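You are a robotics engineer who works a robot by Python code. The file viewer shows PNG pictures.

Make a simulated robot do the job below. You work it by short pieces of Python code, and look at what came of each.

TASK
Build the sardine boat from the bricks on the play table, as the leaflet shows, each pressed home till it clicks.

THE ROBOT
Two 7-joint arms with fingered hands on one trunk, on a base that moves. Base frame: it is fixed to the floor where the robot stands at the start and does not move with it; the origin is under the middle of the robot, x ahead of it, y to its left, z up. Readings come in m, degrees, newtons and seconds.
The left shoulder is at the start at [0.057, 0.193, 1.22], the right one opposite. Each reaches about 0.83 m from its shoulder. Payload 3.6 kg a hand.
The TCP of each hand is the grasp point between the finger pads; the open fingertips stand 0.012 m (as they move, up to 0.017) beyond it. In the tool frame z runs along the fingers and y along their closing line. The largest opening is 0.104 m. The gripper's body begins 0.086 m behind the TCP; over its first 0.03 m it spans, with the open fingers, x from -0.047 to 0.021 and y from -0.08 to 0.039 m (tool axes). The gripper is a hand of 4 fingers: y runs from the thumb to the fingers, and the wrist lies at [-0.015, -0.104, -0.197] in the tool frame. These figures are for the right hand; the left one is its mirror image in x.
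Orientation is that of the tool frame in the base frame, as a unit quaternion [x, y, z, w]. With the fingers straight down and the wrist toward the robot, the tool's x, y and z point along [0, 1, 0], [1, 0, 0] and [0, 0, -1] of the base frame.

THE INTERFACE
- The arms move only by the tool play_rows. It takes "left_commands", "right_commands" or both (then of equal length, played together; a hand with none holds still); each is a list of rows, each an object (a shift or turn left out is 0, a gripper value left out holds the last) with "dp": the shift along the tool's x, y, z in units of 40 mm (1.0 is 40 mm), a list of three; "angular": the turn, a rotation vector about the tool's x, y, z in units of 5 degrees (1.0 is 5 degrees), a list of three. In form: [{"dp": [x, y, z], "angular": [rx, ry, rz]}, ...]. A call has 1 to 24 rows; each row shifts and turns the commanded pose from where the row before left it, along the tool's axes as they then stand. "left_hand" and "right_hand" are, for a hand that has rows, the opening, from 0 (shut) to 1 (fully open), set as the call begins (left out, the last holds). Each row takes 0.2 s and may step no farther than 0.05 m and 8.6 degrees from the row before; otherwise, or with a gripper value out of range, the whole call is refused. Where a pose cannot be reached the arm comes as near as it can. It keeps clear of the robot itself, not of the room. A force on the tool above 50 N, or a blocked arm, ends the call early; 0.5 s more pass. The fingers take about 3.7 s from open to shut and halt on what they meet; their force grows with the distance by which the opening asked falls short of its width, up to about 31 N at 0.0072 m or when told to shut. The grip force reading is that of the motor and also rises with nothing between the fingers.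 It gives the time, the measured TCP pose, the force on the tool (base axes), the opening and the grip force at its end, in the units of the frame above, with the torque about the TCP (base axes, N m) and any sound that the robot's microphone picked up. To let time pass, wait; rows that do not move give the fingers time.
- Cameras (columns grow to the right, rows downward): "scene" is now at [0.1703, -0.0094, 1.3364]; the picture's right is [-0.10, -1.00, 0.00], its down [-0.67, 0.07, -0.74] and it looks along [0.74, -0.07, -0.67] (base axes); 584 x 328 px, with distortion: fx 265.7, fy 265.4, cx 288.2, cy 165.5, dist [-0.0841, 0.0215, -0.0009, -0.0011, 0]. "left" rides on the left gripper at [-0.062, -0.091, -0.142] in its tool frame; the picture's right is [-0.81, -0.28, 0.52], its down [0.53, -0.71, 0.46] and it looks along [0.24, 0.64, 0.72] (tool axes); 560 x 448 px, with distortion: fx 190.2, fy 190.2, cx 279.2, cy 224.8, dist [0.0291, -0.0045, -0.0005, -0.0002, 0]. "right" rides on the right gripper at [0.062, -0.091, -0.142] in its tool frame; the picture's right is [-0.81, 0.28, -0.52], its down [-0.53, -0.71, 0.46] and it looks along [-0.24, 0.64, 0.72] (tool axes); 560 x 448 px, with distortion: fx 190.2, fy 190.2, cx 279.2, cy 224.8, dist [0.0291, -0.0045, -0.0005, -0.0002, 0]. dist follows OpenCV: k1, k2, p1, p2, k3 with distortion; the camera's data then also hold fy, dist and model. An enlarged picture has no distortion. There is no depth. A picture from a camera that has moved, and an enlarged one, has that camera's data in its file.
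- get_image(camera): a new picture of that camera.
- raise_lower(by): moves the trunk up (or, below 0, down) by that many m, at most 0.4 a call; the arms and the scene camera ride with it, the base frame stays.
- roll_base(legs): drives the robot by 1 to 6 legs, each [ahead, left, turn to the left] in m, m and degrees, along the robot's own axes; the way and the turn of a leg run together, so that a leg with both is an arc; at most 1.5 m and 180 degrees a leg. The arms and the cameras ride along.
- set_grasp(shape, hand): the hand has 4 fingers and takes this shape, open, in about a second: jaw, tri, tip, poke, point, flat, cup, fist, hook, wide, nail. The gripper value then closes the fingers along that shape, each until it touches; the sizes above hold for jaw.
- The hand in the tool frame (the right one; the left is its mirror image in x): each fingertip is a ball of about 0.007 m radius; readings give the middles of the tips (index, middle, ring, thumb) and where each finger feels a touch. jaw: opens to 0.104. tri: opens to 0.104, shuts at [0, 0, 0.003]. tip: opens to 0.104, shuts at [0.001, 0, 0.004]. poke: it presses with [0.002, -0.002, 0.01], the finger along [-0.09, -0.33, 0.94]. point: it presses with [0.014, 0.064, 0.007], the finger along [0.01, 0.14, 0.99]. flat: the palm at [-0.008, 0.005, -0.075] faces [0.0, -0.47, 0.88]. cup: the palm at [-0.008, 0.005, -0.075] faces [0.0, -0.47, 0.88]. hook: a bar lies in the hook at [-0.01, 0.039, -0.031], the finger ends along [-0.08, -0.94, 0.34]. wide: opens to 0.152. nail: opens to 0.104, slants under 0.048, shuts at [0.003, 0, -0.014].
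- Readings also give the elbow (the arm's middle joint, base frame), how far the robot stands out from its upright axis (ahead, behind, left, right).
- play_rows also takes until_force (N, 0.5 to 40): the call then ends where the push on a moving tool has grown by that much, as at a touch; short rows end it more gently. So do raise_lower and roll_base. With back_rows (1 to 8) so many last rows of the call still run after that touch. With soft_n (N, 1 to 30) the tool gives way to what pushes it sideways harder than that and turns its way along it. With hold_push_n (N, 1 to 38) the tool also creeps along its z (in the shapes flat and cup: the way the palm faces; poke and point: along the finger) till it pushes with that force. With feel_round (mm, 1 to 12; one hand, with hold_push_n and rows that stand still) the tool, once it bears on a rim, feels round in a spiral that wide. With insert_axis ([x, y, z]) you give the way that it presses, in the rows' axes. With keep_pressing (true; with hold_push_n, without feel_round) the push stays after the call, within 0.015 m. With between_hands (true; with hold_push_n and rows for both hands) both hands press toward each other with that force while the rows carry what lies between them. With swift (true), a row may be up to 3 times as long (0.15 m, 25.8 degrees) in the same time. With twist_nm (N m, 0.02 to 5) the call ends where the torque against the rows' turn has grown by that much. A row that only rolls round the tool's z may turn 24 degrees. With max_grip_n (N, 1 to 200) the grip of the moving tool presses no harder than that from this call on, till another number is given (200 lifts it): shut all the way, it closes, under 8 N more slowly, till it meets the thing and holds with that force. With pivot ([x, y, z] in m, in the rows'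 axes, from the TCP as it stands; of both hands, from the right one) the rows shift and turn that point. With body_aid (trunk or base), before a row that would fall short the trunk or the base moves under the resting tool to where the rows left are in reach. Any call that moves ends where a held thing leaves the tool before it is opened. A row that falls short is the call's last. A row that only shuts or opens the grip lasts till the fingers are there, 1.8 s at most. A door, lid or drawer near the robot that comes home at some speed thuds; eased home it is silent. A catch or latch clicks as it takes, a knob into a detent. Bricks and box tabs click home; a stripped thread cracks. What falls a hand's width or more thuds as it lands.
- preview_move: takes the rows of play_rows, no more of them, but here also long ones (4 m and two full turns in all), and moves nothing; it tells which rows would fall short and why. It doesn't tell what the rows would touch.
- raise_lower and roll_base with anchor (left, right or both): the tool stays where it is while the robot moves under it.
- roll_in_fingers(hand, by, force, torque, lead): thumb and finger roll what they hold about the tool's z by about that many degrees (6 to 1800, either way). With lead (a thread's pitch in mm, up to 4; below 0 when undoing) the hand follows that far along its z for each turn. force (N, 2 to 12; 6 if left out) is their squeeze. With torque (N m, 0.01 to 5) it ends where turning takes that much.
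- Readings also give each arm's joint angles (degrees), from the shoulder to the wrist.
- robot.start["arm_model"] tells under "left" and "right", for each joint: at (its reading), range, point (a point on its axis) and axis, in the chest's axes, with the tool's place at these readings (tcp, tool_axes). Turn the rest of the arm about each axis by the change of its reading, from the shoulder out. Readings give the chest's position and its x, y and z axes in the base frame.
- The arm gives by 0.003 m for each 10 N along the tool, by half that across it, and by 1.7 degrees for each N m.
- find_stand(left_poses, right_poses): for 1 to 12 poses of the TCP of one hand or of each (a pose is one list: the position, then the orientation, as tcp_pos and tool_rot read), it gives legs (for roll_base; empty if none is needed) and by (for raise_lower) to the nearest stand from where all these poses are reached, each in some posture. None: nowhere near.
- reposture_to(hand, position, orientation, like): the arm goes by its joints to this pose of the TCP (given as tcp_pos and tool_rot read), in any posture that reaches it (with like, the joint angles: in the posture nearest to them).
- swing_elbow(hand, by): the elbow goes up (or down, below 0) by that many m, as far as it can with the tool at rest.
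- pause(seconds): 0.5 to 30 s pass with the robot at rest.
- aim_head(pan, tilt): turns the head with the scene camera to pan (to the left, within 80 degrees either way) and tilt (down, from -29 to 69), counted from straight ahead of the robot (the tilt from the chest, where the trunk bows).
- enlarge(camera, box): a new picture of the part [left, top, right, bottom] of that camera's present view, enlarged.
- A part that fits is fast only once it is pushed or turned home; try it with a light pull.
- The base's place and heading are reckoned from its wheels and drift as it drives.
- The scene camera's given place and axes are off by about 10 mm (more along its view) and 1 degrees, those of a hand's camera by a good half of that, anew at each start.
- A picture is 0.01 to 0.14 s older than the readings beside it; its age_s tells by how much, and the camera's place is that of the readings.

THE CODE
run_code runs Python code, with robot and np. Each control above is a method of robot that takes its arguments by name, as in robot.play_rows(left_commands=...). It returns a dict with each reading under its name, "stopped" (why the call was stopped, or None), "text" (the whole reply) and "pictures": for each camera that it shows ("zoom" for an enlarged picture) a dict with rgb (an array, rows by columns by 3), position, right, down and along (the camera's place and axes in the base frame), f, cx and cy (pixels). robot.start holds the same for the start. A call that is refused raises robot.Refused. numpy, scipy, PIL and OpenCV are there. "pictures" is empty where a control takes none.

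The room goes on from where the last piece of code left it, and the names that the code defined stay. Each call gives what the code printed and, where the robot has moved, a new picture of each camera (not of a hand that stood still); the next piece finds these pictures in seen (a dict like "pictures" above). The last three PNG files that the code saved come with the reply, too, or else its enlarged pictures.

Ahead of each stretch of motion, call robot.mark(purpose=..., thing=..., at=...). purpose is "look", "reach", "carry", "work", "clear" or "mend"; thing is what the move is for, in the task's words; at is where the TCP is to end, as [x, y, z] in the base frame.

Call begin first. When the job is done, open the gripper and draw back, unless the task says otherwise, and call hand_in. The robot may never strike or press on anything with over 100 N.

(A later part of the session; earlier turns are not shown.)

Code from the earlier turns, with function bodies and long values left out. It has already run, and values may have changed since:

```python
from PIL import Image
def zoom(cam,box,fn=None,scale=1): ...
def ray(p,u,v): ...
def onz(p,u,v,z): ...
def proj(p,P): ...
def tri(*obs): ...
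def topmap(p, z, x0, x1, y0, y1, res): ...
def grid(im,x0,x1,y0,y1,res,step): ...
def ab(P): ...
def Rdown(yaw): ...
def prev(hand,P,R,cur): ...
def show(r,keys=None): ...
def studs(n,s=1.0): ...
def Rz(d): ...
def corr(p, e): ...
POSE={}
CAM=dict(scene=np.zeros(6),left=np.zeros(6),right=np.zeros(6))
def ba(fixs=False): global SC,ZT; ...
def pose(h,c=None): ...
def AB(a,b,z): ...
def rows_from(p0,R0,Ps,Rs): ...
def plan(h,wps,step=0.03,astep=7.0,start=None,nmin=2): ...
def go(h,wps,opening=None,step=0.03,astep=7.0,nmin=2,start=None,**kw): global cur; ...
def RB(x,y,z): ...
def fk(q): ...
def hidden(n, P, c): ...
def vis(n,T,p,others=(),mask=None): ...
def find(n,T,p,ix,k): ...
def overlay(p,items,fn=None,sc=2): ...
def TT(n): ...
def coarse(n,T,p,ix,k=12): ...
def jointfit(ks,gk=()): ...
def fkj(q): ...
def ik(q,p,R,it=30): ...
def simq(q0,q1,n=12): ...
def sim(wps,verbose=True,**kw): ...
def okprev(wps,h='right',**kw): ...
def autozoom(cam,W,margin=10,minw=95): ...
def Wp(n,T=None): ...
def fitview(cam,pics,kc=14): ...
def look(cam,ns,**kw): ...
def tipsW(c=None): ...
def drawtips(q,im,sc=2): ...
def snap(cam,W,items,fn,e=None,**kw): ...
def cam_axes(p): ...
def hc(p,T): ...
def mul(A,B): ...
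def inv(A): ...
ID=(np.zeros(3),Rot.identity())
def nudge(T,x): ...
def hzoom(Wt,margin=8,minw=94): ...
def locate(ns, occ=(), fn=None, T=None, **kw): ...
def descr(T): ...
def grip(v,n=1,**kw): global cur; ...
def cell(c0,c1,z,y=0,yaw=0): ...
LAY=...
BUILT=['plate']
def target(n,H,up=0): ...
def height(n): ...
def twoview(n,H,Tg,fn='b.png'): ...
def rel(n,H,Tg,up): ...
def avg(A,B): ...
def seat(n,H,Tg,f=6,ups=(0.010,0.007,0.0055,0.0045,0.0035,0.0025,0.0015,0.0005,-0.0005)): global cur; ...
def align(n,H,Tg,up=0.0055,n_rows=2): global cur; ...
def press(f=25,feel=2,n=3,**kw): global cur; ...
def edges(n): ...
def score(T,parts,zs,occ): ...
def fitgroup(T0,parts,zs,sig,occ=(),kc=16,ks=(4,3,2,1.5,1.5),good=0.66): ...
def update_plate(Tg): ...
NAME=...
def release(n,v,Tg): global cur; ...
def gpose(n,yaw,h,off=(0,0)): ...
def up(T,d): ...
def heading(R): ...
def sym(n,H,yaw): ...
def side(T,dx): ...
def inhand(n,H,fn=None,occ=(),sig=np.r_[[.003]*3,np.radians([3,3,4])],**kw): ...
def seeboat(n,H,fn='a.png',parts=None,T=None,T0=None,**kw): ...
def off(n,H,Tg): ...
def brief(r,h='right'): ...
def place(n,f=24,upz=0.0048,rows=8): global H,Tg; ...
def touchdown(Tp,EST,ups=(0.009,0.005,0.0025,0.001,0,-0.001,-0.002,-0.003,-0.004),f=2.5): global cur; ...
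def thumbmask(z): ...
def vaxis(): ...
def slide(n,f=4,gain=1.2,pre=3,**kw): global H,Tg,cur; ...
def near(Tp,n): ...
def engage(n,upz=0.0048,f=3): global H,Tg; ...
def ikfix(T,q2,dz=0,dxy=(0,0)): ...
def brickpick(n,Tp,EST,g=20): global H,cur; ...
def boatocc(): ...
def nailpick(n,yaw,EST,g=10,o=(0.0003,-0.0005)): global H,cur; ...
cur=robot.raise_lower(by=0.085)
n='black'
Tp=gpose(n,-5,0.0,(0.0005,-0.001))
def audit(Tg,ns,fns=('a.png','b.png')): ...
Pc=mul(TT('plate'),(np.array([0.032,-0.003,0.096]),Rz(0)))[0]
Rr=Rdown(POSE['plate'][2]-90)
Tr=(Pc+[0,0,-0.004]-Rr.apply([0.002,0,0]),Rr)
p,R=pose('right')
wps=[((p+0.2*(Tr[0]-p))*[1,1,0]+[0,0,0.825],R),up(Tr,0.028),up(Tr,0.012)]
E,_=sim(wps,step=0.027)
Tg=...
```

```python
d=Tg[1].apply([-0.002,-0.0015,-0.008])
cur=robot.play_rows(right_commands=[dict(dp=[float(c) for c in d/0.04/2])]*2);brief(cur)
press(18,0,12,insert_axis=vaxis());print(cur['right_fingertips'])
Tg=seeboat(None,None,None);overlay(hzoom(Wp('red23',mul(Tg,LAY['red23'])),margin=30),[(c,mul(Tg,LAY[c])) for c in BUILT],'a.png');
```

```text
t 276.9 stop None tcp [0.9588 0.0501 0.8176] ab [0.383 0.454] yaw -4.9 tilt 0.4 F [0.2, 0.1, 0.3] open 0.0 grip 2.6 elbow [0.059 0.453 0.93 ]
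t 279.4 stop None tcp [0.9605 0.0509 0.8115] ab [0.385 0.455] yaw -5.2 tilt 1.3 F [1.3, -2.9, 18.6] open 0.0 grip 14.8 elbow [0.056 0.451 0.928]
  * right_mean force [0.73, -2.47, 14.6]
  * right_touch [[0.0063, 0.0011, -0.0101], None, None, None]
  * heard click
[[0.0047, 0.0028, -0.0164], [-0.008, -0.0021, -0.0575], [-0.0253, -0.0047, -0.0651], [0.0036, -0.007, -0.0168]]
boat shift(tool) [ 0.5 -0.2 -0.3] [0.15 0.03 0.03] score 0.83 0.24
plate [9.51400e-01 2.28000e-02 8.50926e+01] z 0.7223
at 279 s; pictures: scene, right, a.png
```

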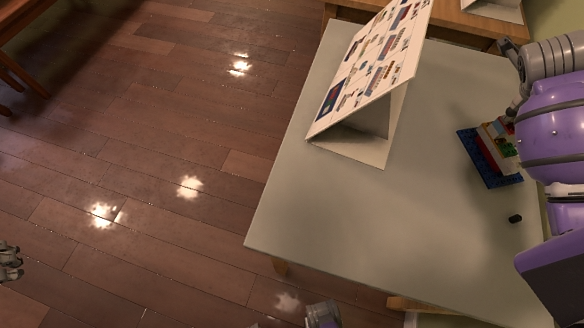

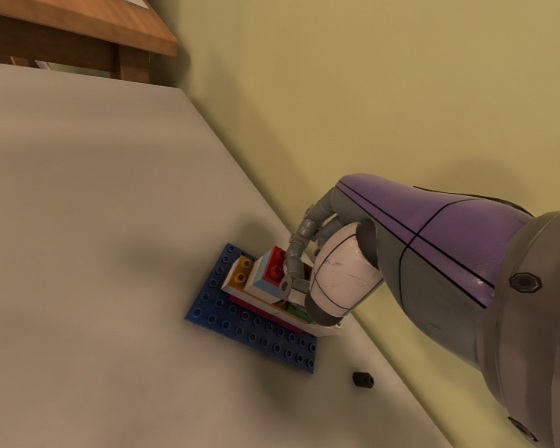

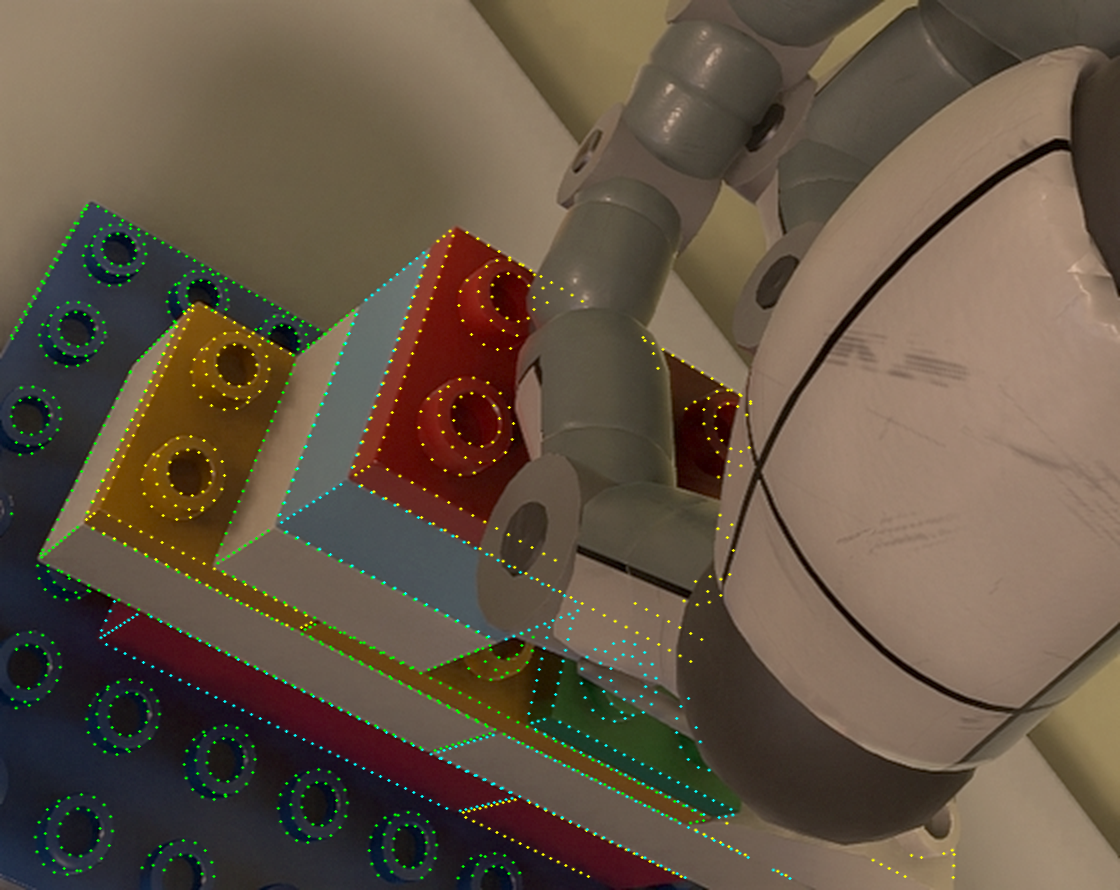

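```python
robot.mark(purpose='reach',thing=NAME[n],at=Tp[0].tolist())
p,R=pose('right');wps=[up((p,R),0.028),((p+0.7*(Tp[0]-p))*[1,1,0]+[0,0,0.825],Rdown(-5)),up(Tp,0.06),up(Tp,0.036)]
if okprev(wps,step=0.027,astep=8):
    go('right',wps[:1],step=0.02)
    go('right',wps[1:],step=0.027,astep=8,opening=0.3)
    Tg=seeboat(None,None,None);audit(Tg,['blue','red23'])
    EST=locate([n]);print(descr(mul(inv(EST),TT(n))),Tg[0],cur['right_fingertips'])
```

```text
t 280.5 stop None tcp [0.9588 0.05   0.8303] ab [0.383 0.454] yaw -5.2 tilt 0.3 F [-0.3, -0.9, -0.3] open 0.0 grip 2.9 elbow [0.062 0.456 0.934]
t 283.0 stop None tcp [ 0.9086 -0.1304  0.7581] ab [0.205 0.511] yaw -4.6 tilt 0.0 F [-0.2, -0.1, -0.3] open 0.0314 grip 0.1 elbow [-0.142  0.46   0.922]
boat shift(tool) [-1.1 -0.  -0.9] [ 0.01  0.15 -0.04] score 0.80 0.2
plate [9.51300e-01 2.17000e-02 8.51293e+01] z 0.7229
scene score 0.86 0.16
blue pos [ 0.1  0.1 -0.3] yaw -0.1 up [ 0.3 -1.1] score 0.89 0.11
red23 pos [0.1 0.2 0.2] yaw -0.4 up [0.5 0.2] score 0.91 0.17
locate shift(tool) [-0.9 -0.1 -0.1] [-0.01 -0.02 -0.  ] score 0.79 0.27
pos [-0.6 -2.3 36. ] yaw 85.4 up [ 0. -0.] [0.15507992 0.03032297 0.03519522] [[0.0016, 0.0227, -0.0129], [-0.0085, -0.004, -0.0468], [-0.0253, -0.0063, -0.056], [0.0019, -0.0233, -0.0154]]
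at 283 s; pictures: scene, right, a.png, b.png, c.png
```

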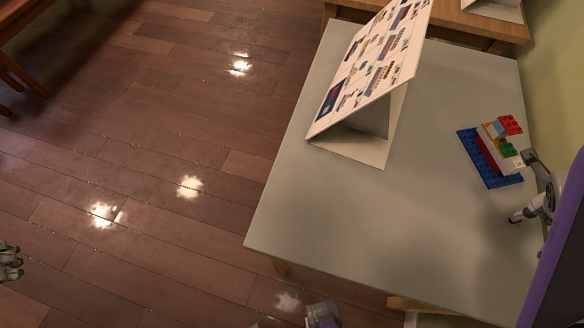

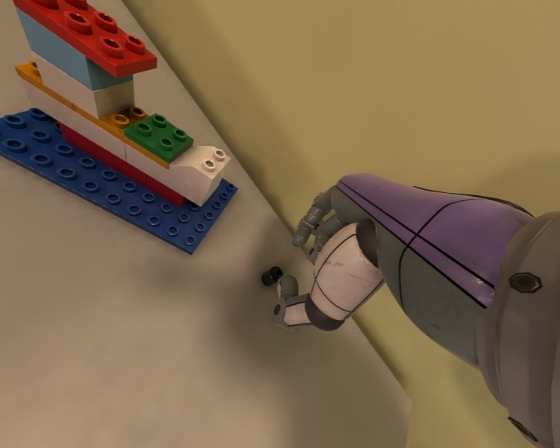

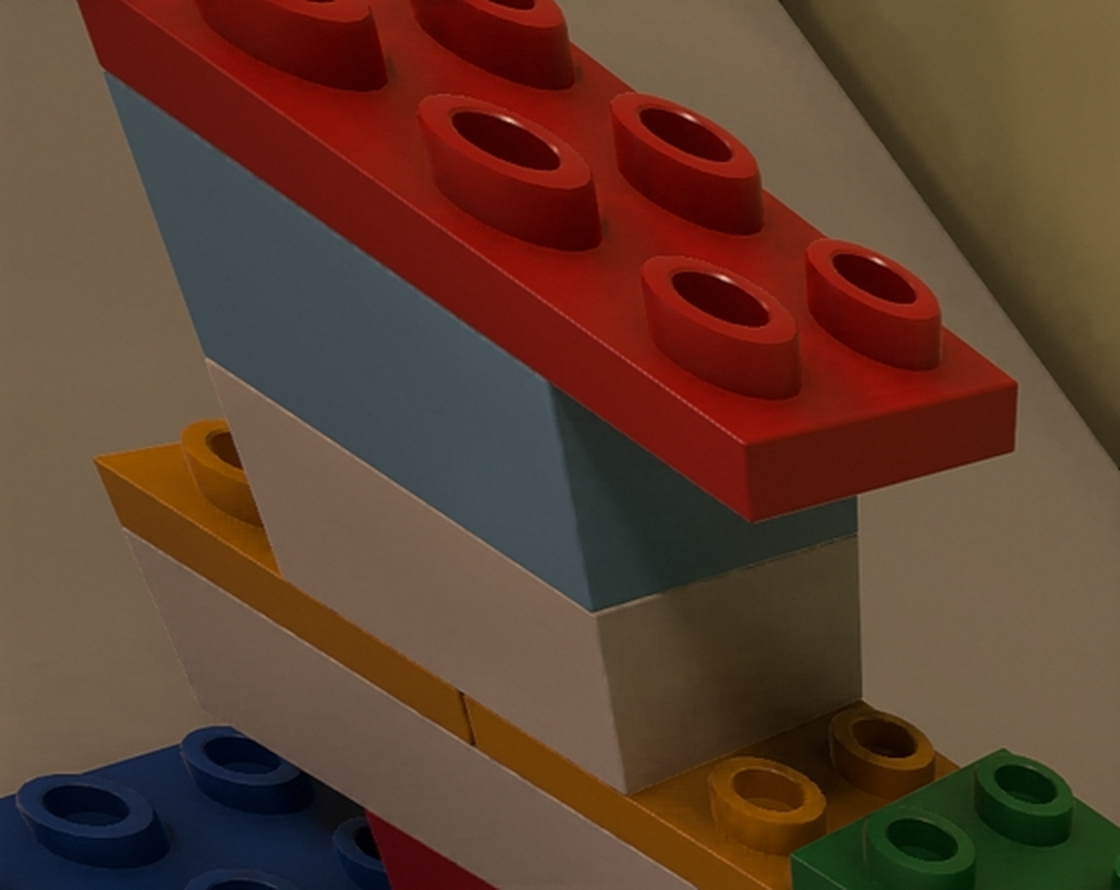

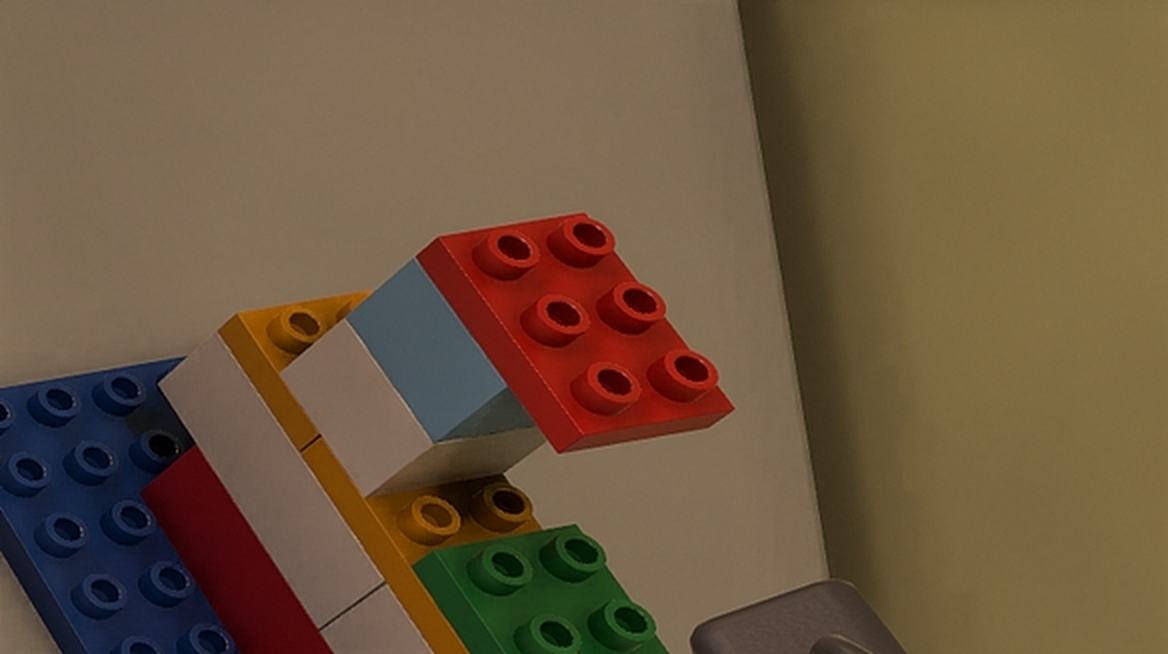

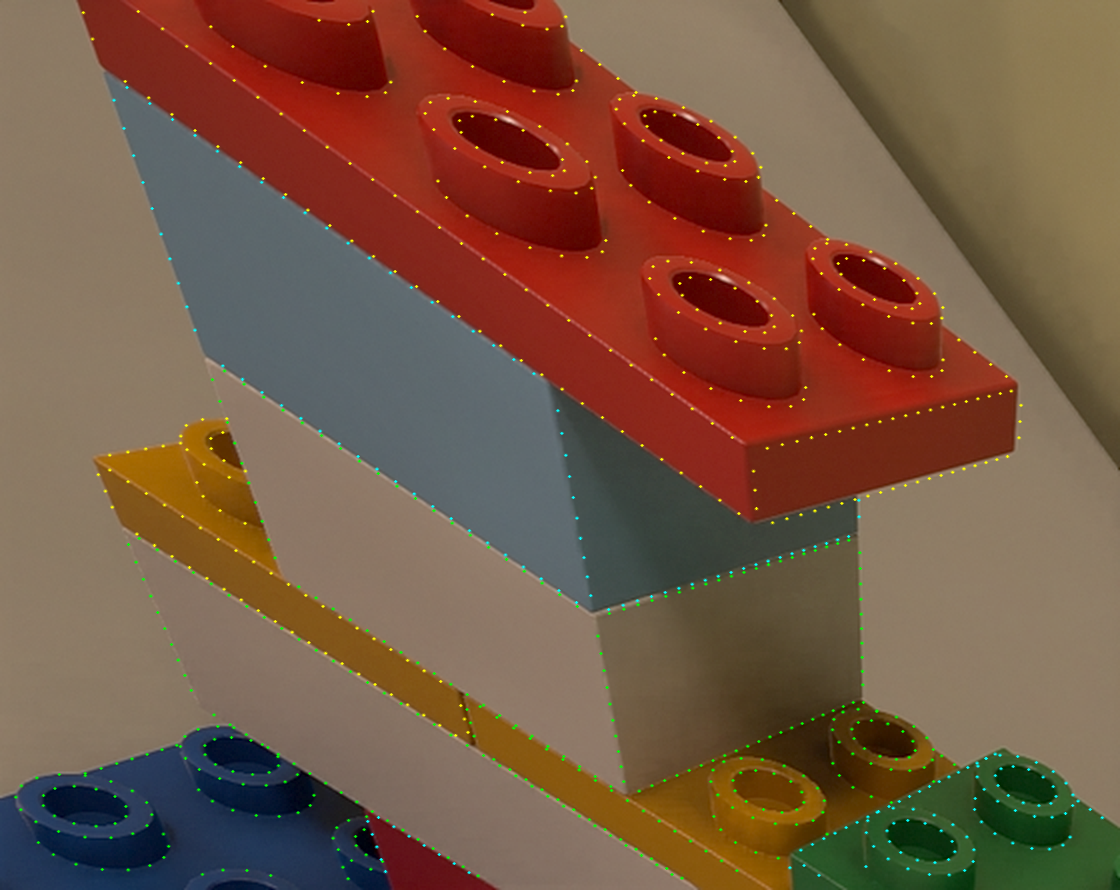

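```python
Tp=gpose(n,-5,0.0005,(0.0008,-0.001))
go('right',[up(Tp,0.018),Tp],start=EST,step=0.012)
H=inhand(n,mul(inv(Tp),TT(n)),'a.png',sig=np.r_[[.002]*3,np.radians([.3,.3,1])])
Tg=seeboat(None,None,None);print('black in plate frame',mul(inv(Tg),H)[0],cur['right_fingertips'])
```

```text
t 284.2 stop None tcp [ 0.9091 -0.1322  0.7217] ab [0.204 0.513] yaw -4.9 tilt 0.2 F [1.0, 0.2, 0.5] open 0.0314 grip 0.1 elbow [-0.146  0.46   0.925]
in hand pos [ 1.2 -0.8 -0.2] yaw 85.0 up [ 0. -0.] score 0.71 0.25
boat shift(tool) [ 0.3  1.7 -0.4] [-0.14  0.03 -0.16] score 0.81 0.18
plate [9.5300e-01 2.1900e-02 8.5293e+01] z 0.7224
black in plate frame [-0.1559512   0.03190223 -0.00034801] [[0.0016, 0.0227, -0.0129], [-0.0085, -0.004, -0.0468], [-0.0253, -0.0063, -0.056], [0.0019, -0.0233, -0.0154]]
at 284 s; pictures: scene, right, a.png
```

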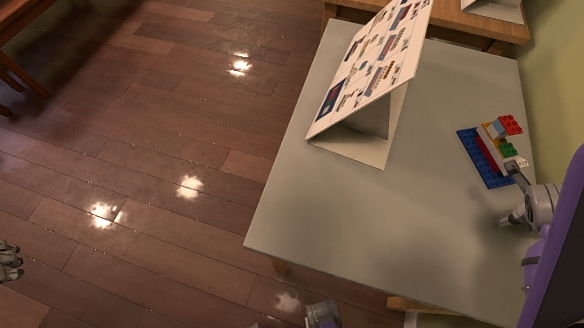

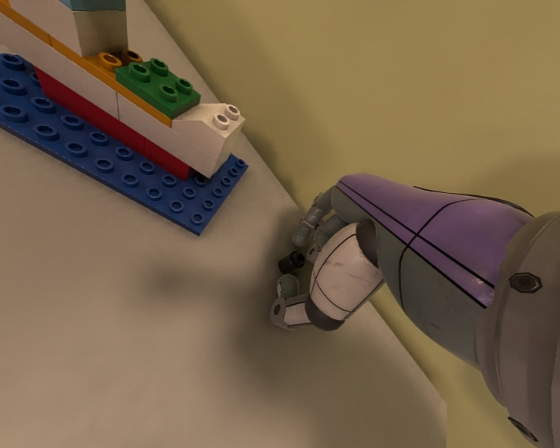

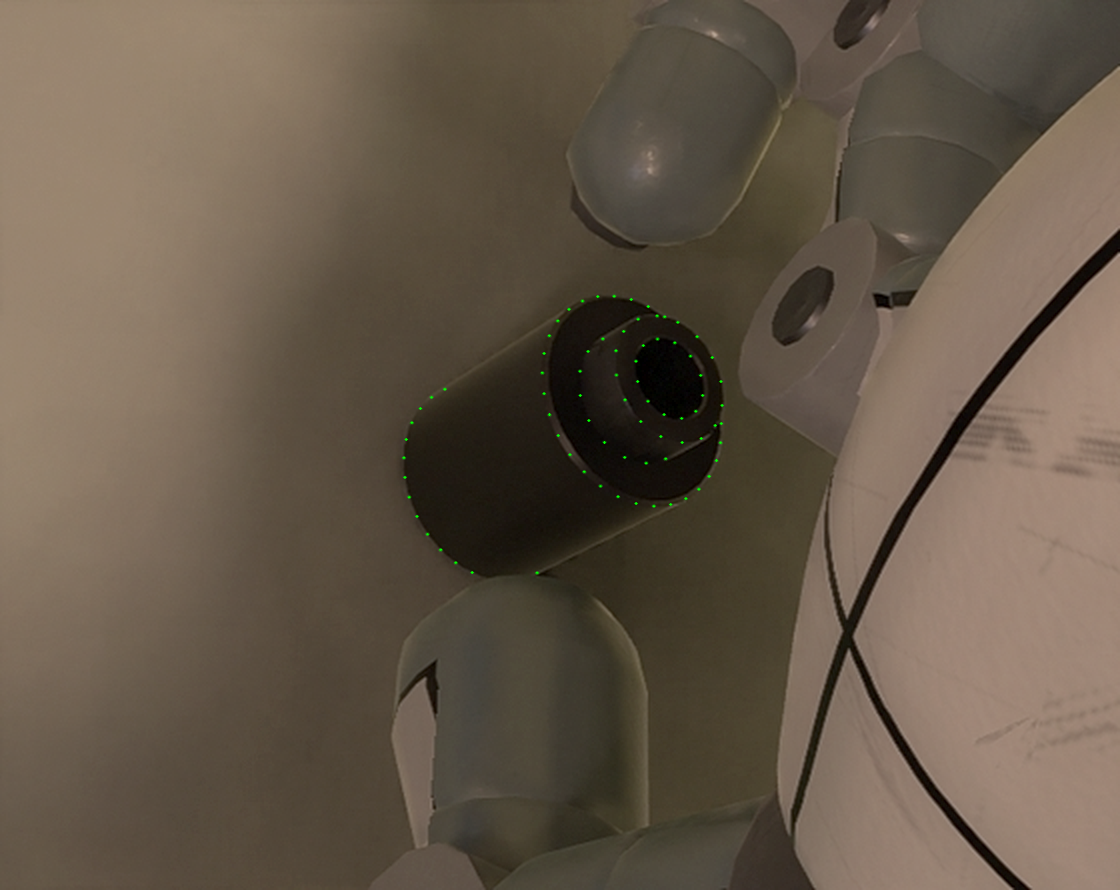

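```python
SB=np.r_[[.002,.002,.0007],np.radians([3,3,1])]
grip(0,2,max_grip_n=9);H=inhand(n,H,'a.png',kc=16,sig=SB);print(cur['right_fingertips'])
H=sym(n,H,-5);robot.mark(purpose='carry',thing=NAME[n],at=target(n,H)[0].tolist())
if cur['right_grip_force']>6 and cur['right_opening']>0.006 and abs(H[0][0]-0.001)<0.003:
    cur=robot.play_rows(right_commands=[dict(dp=[0,0,-0.1]),dict(dp=[0,0,-0.2]),dict(dp=[0,0,-0.2])]);brief(cur)
    H=inhand(n,H,'b.png',kc=10,sig=SB)
```

```text
t 286.3 stop None tcp [ 0.9094 -0.1322  0.7222] ab [0.204 0.513] yaw -4.9 tilt 0.2 F [-0.6, 0.1, 1.3] open 0.009 grip 3.8 elbow [-0.145  0.461  0.922]
  * right_mean force [0.0, -0.06, 0.17]
  * right_touch [[0.0027, 0.006, -0.0111], None, None, [0.002, -0.0092, -0.0136]]
in hand pos [ 1.4 -1.9 -0.2] yaw 85.0 up [-1.2  2.1] score 0.75 0.26
[[0.0035, 0.0113, -0.0134], [-0.009, -0.0038, -0.0547], [-0.0252, -0.006, -0.062], [0.003, -0.0145, -0.0146]]
at 286 s; pictures: scene, right, a.png
```

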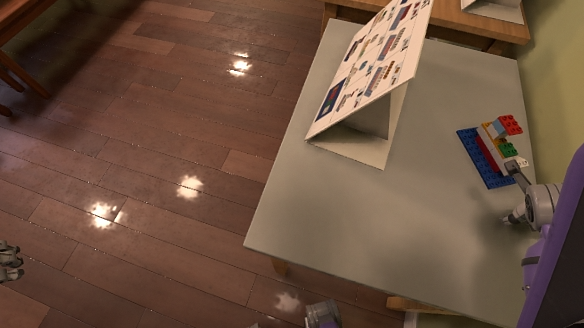

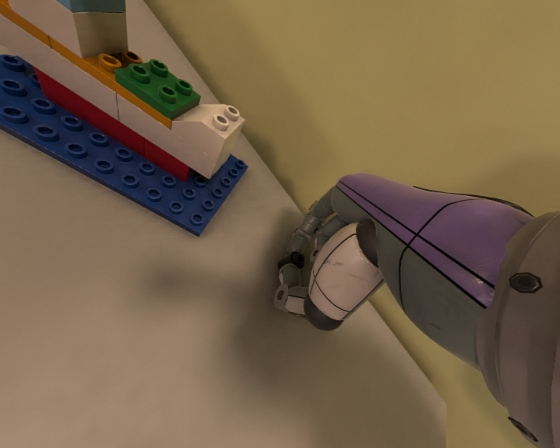

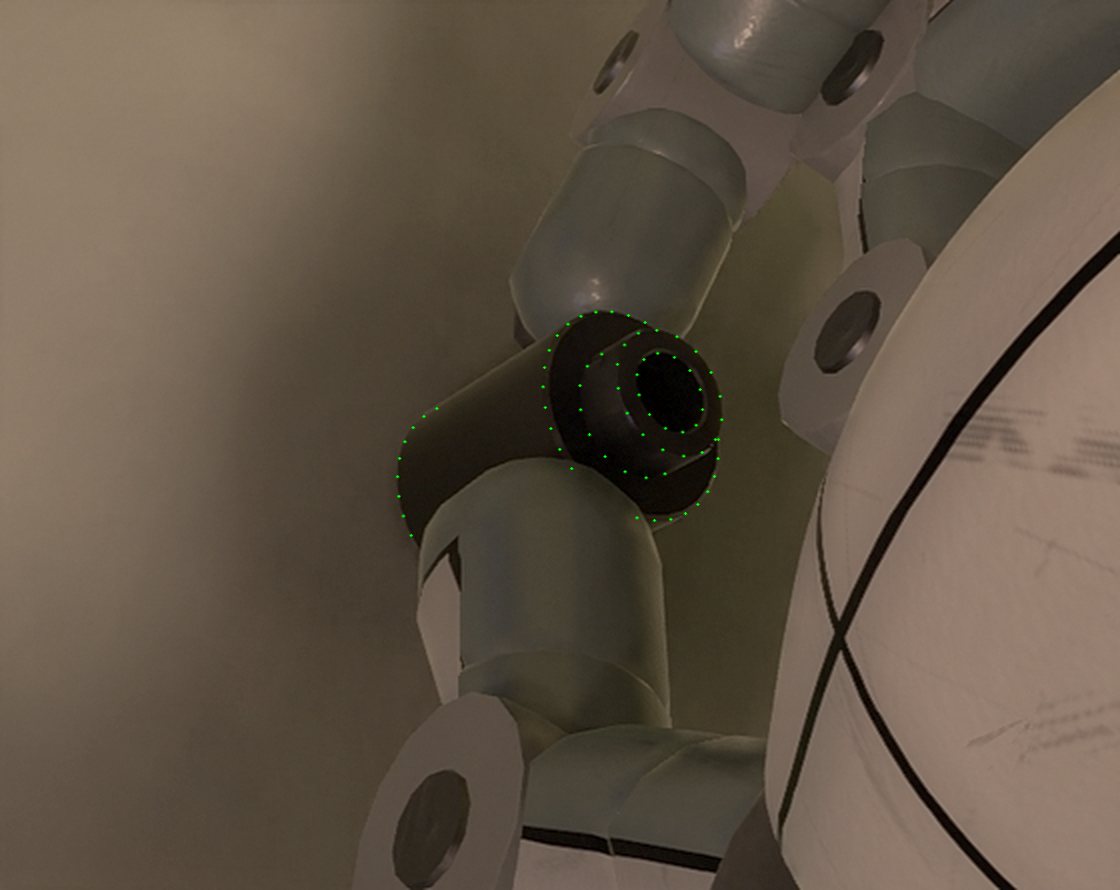

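```python
print(brief(cur) if callable(brief) else '')
print(H, n, LAY['black'])
```

```text
t 286.3 stop None tcp [ 0.9094 -0.1322  0.7222] ab [0.204 0.513] yaw -4.9 tilt 0.2 F [-0.6, 0.1, 1.3] open 0.009 grip 3.8 elbow [-0.145  0.461  0.922]
  * right_mean force [0.0, -0.06, 0.17]
  * right_touch [[0.0027, 0.006, -0.0111], None, None, [0.002, -0.0092, -0.0136]]
None
(array([ 0.00144085, -0.00188792, -0.0001501 ]), Rotation.from_matrix(array([[ 9.99789769e-01, -3.77481690e-04, -2.05006234e-02],
                            [ 3.63339464e-04, -9.99347366e-01,  3.61207754e-02],
                            [-2.05008789e-02, -3.61206304e-02, -9.99137135e-01]]))) black (array([0.04 , 0.008, 0.096]), Rotation.from_matrix(array([[1., 0., 0.],
                            [0., 1., 0.],
                            [0., 0., 1.]])))
at 286 s; pictures: none, as the robot has not moved
```

```python
H=inhand(n,H,'a.png',kc=10,sig=SB)
z=hzoom(Wp(n,H),margin=40);Image.fromarray(z['rgb']).resize((1120,890),Image.LANCZOS).save('b.png')
im=robot.get_image(camera='scene');Image.fromarray(im['pictures']['scene']['rgb']).resize((1168,656),Image.LANCZOS).save('c.png')
print(im['text'][:1500])
```

```text
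in hand pos [ 1.4 -1.9 -0.1] yaw 0.0 up [-1.2  2.3] score 0.69 0.23
taken
at 286 s; pictures: a.png, b.png, c.png
```

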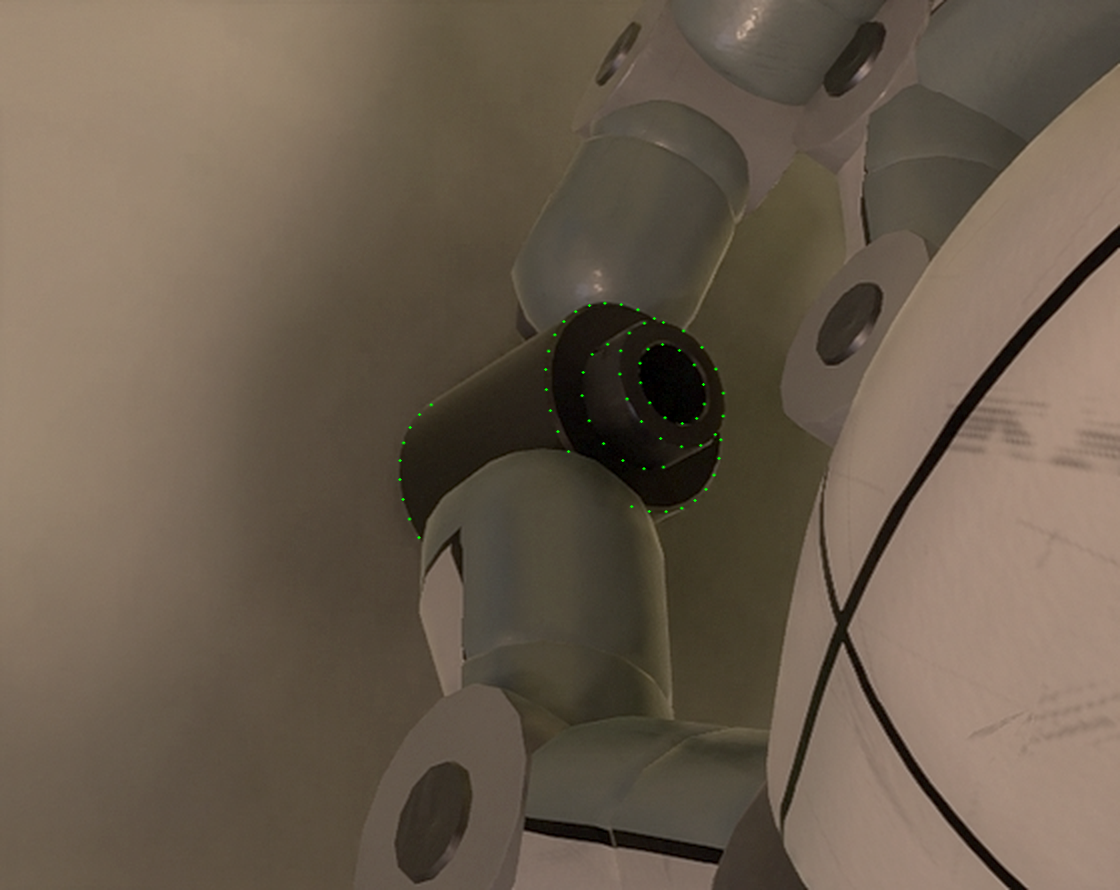

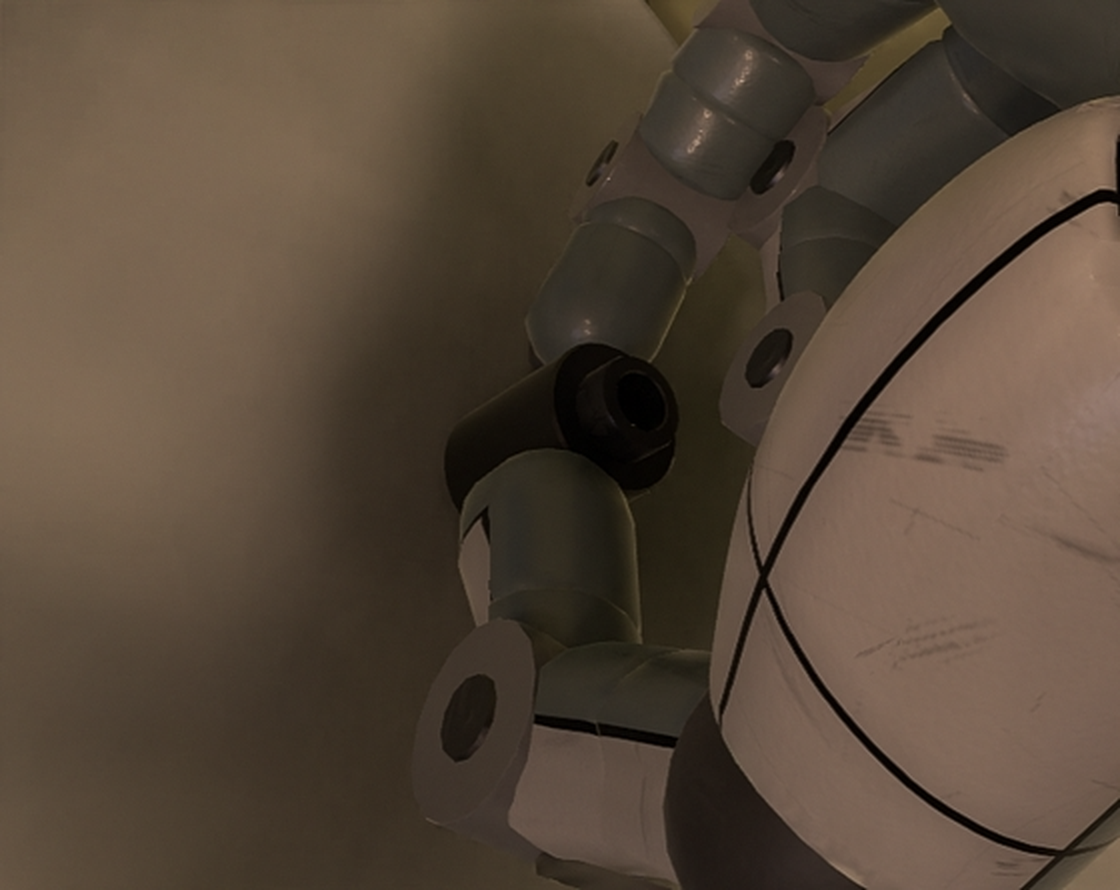

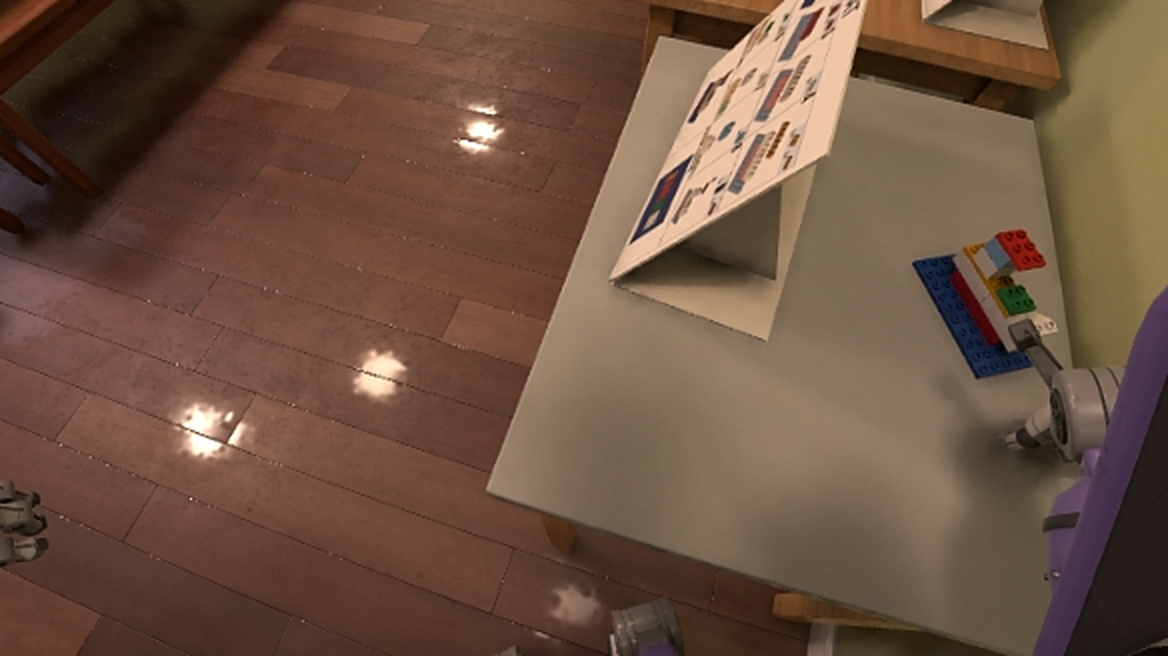

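```python
T1=target(n,H,0.012);print(T1[0],ab(T1[0]),descr(T1))
robot.mark(purpose='carry',thing=NAME[n],at=T1[0].tolist())
cur=robot.play_rows(right_commands=[dict(dp=[0,0,-0.1]),dict(dp=[0,0,-0.2]),dict(dp=[0,0,-0.2])],right_hand=0.0,max_grip_n=10);brief(cur)
H=inhand(n,H,'a.png',kc=10,sig=SB)
p,R=pose('right');T1=target(n,H,0.012)
wps=[((p+0.2*(T1[0]-p))*[1,1,0]+[0,0,0.835],R),up(T1,0.012),T1]
print(T1[0],descr(T1));print(okprev(wps));print(sim(wps))
```

```text
[0.95016474 0.06080386 0.82998101] [0.388 0.441 0.83 ] pos [950.2  60.8 830. ] yaw 85.3 up [ 2.2 -1.4]
t 287.4 stop None tcp [ 0.9092 -0.1312  0.741 ] ab [0.205 0.512] yaw -4.9 tilt 0.2 F [-0.8, -0.7, 0.6] open 0.0094 grip 4.6 elbow [-0.148  0.464  0.926]
  * right_touch [[0.0024, 0.0054, -0.0111], None, None, [0.002, -0.0087, -0.0129]]
in hand pos [ 1.6 -1.8 -0.2] yaw 0.0 up [-1.6  1.7] score 0.71 0.23
[0.94998372 0.06065408 0.82992887] pos [950.   60.7 829.9] yaw 85.3 up [ 1.5 -1.7]
True
sim: elbow end [0.071 0.457 0.941] max b 0.488 min z 0.928 wrist end [0.326 0.349 1.024] b range 0.349 0.426 err 0.0 q [  23.   41.   23.  104.    2. -107.   74.]
(array([[-0.141,  0.469,  0.928],
       [-0.127,  0.477,  0.93 ],
       [-0.106,  0.484,  0.93 ],
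       [-0.086,  0.488,  0.93 ],
       [-0.063,  0.488,  0.929],
       [-0.029,  0.486,  0.929],
       [ 0.009,  0.48 ,  0.932],
       [ 0.042,  0.471,  0.937],
       [ 0.066,  0.463,  0.942],
       [ 0.075,  0.459,  0.944],
       [ 0.071,  0.457,  0.941]]), array([[0.144, 0.426, 0.956],
       [0.151, 0.423, 0.989],
       [0.162, 0.419, 1.016],
       [0.175, 0.414, 1.031],
       [0.194, 0.406, 1.033],
       [0.224, 0.393, 1.035],
       [0.259, 0.378, 1.036],
       [0.292, 0.364, 1.037],
       [0.317, 0.353, 1.037],
       [0.326, 0.349, 1.036],
       [0.326, 0.349, 1.024]]))
at 287 s; pictures: scene, right, a.png
```

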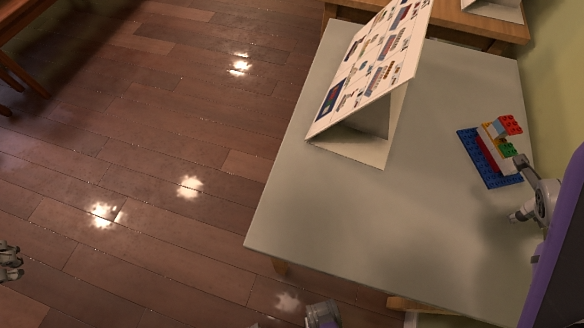

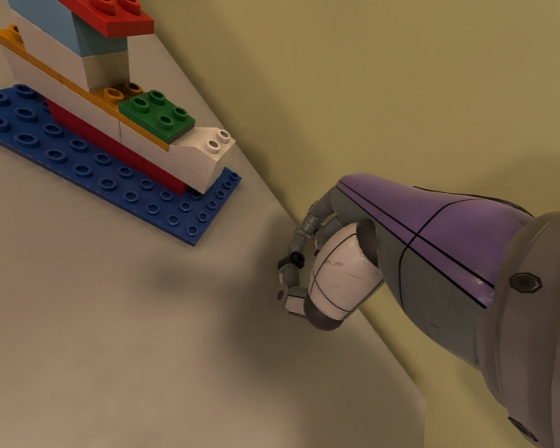

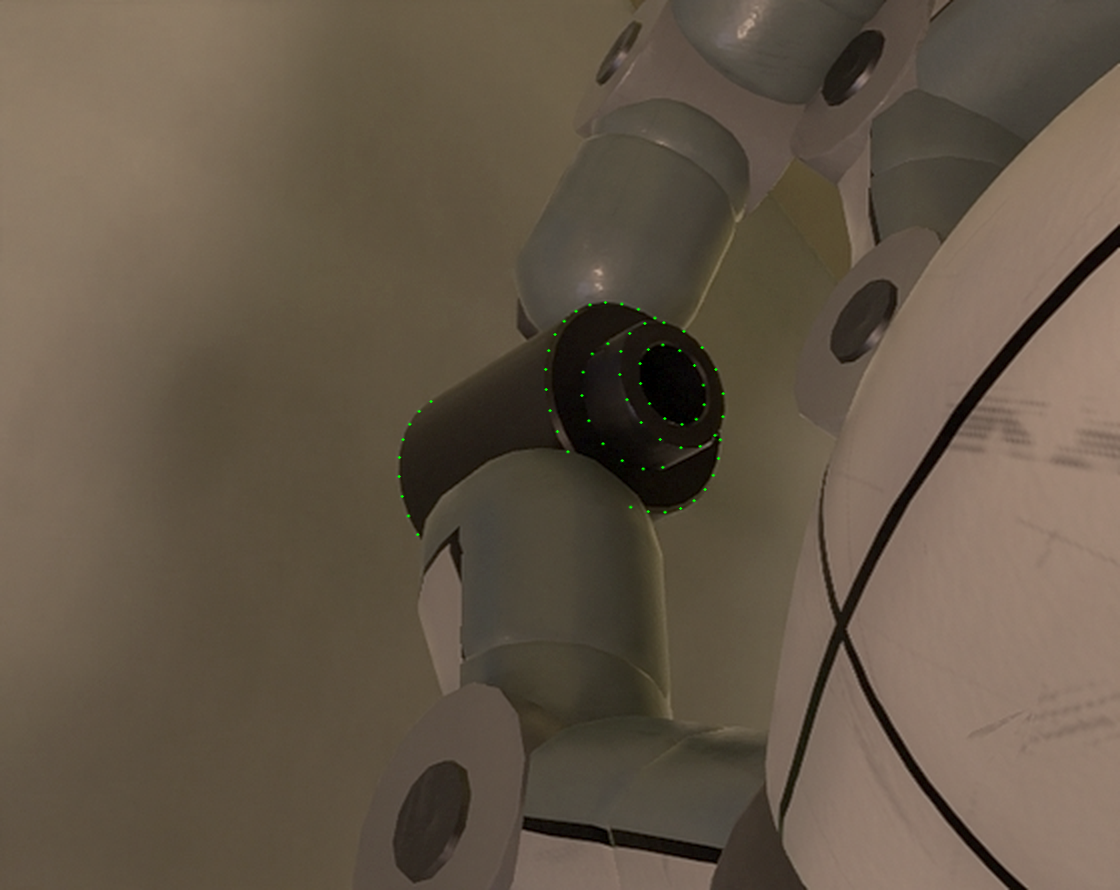

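```python
go('right',wps,step=0.025)
H=inhand(n,H,'b.png',kc=10,sig=SB);Tg=seeboat(n,H,'a.png')
```

```text
t 290.1 stop None tcp [0.9506 0.0604 0.8284] ab [0.387 0.441] yaw -4.8 tilt 2.3 F [0.6, 0.7, -0.7] open 0.0092 grip 4.6 elbow [0.069 0.456 0.939]
  * right_touch [[0.0011, 0.0063, -0.011], None, None, [0.0012, -0.0094, -0.0136]]
in hand pos [ 1.3 -1.9 -0.2] yaw 0.0 up [-1.7  1.8] score 0.75 0.23
boat shift(tool) [ 0.6 -0.3  0.6] [-0.02 -0.07  0.23] score 0.81 0.22
>> piece from its seat: pos [-1.2 -0.7 11.2] yaw 0.1 up [-0.1 -0.2]
plate [9.52800e-01 2.25000e-02 8.50576e+01] z 0.7213
at 290 s; pictures: scene, right, b.png, a.png
```

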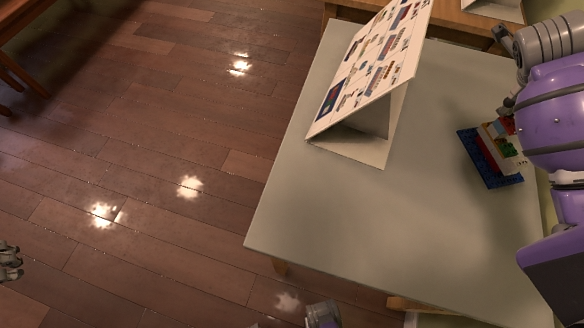

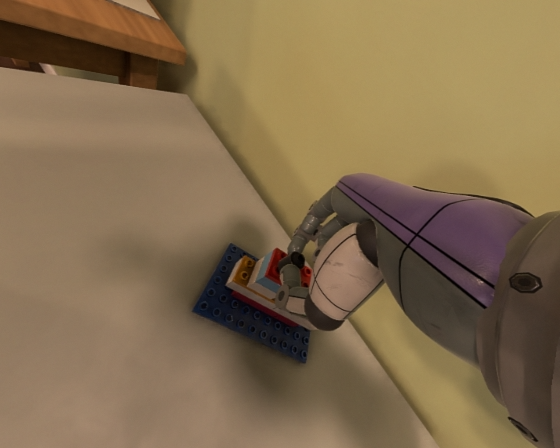

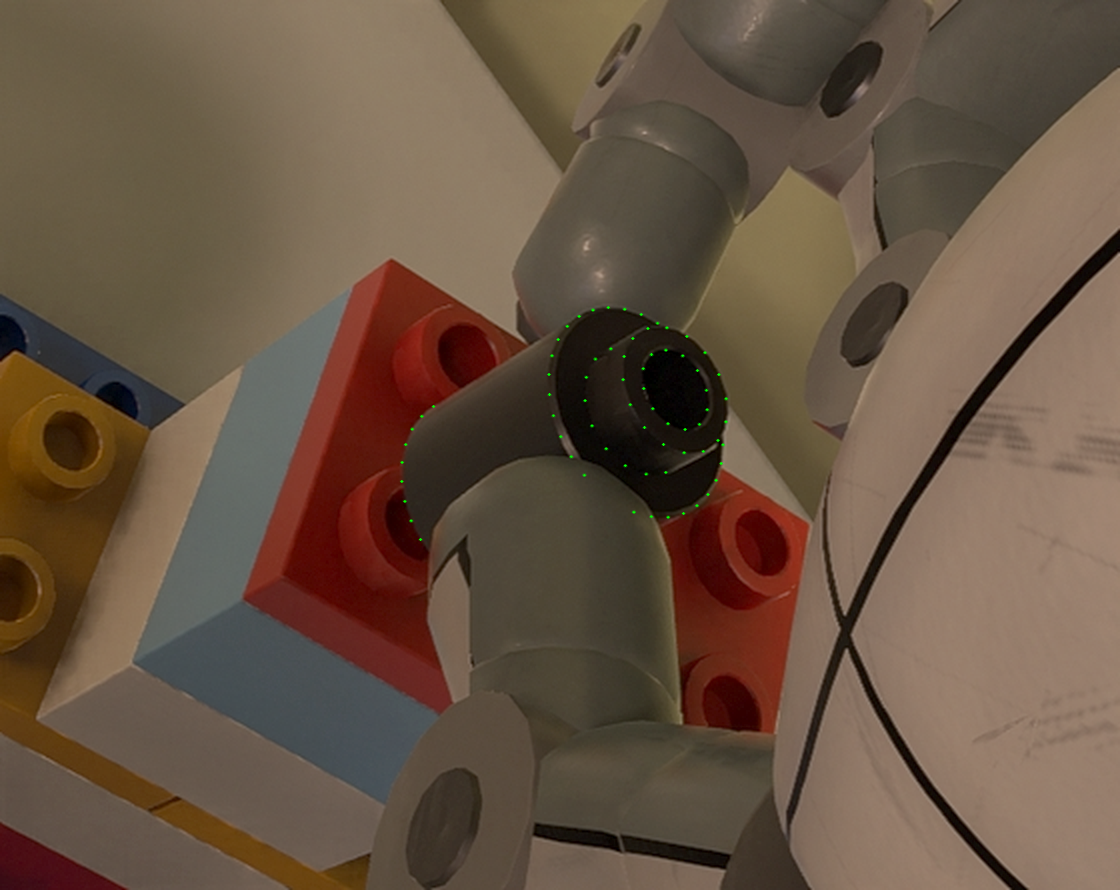

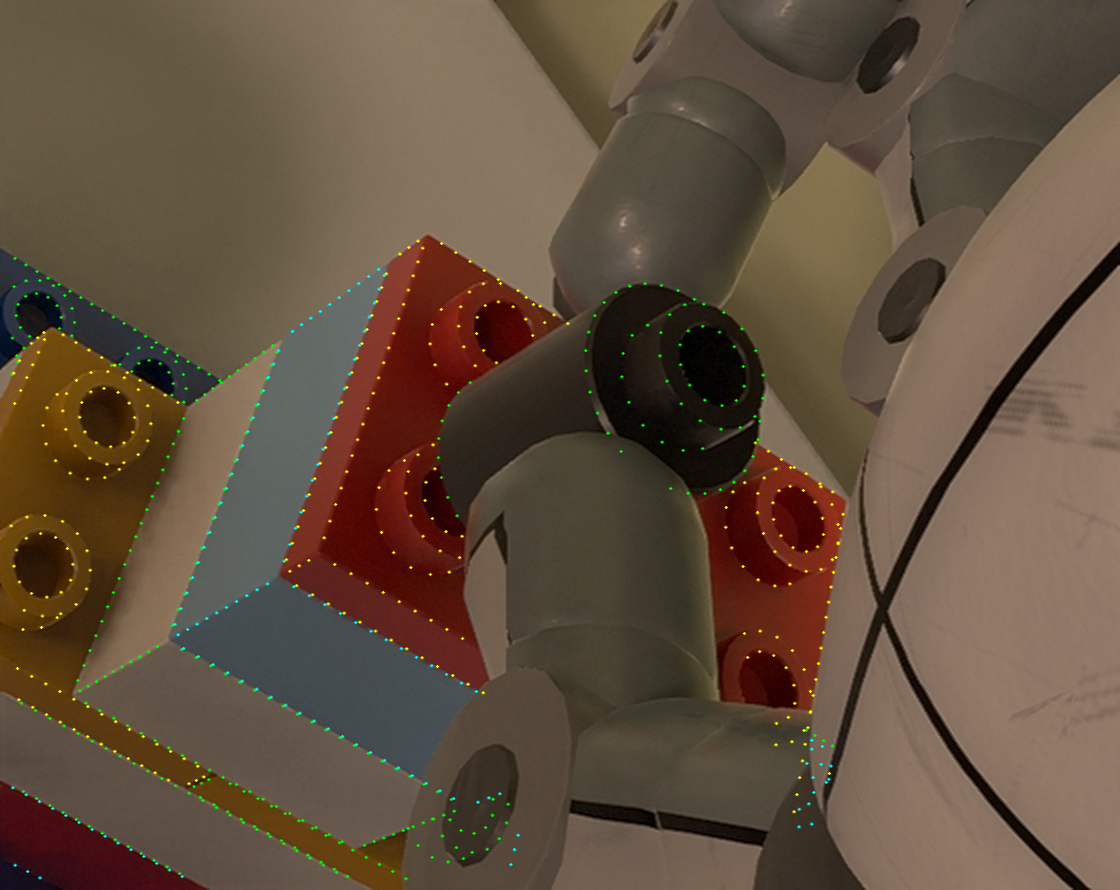

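```python
robot.mark(purpose='work',thing=NAME[n],at=target(n,H)[0].tolist())
align(n,H,Tg,0.005)
H=inhand(n,H,'b.png',kc=6,sig=SB);Tg=seeboat(n,H,'a.png')
```

```text
t 290.8 stop None tcp [0.9501 0.0621 0.8229] ab [0.389 0.44 ] yaw -4.8 tilt 2.3 F [0.1, -0.8, 0.1] open 0.0092 grip 4.3 elbow [0.069 0.456 0.936]
  * right_touch [[0.0011, 0.0057, -0.0113], None, None, [0.0011, -0.0087, -0.0139]]
in hand pos [ 1.3 -1.9 -0.1] yaw 0.0 up [-1.6  1.7] score 0.69 0.28
boat shift(tool) [ 0.5 -1.   1.2] [-0.07 -0.08 -0.08] score 0.81 0.22
>> piece from its seat: pos [-0.  -1.2  6.2] yaw 0.1 up [-0.2 -0.1]
plate [9.5190e-01 2.3000e-02 8.5134e+01] z 0.7208
at 291 s; pictures: scene, right, b.png, a.png
```

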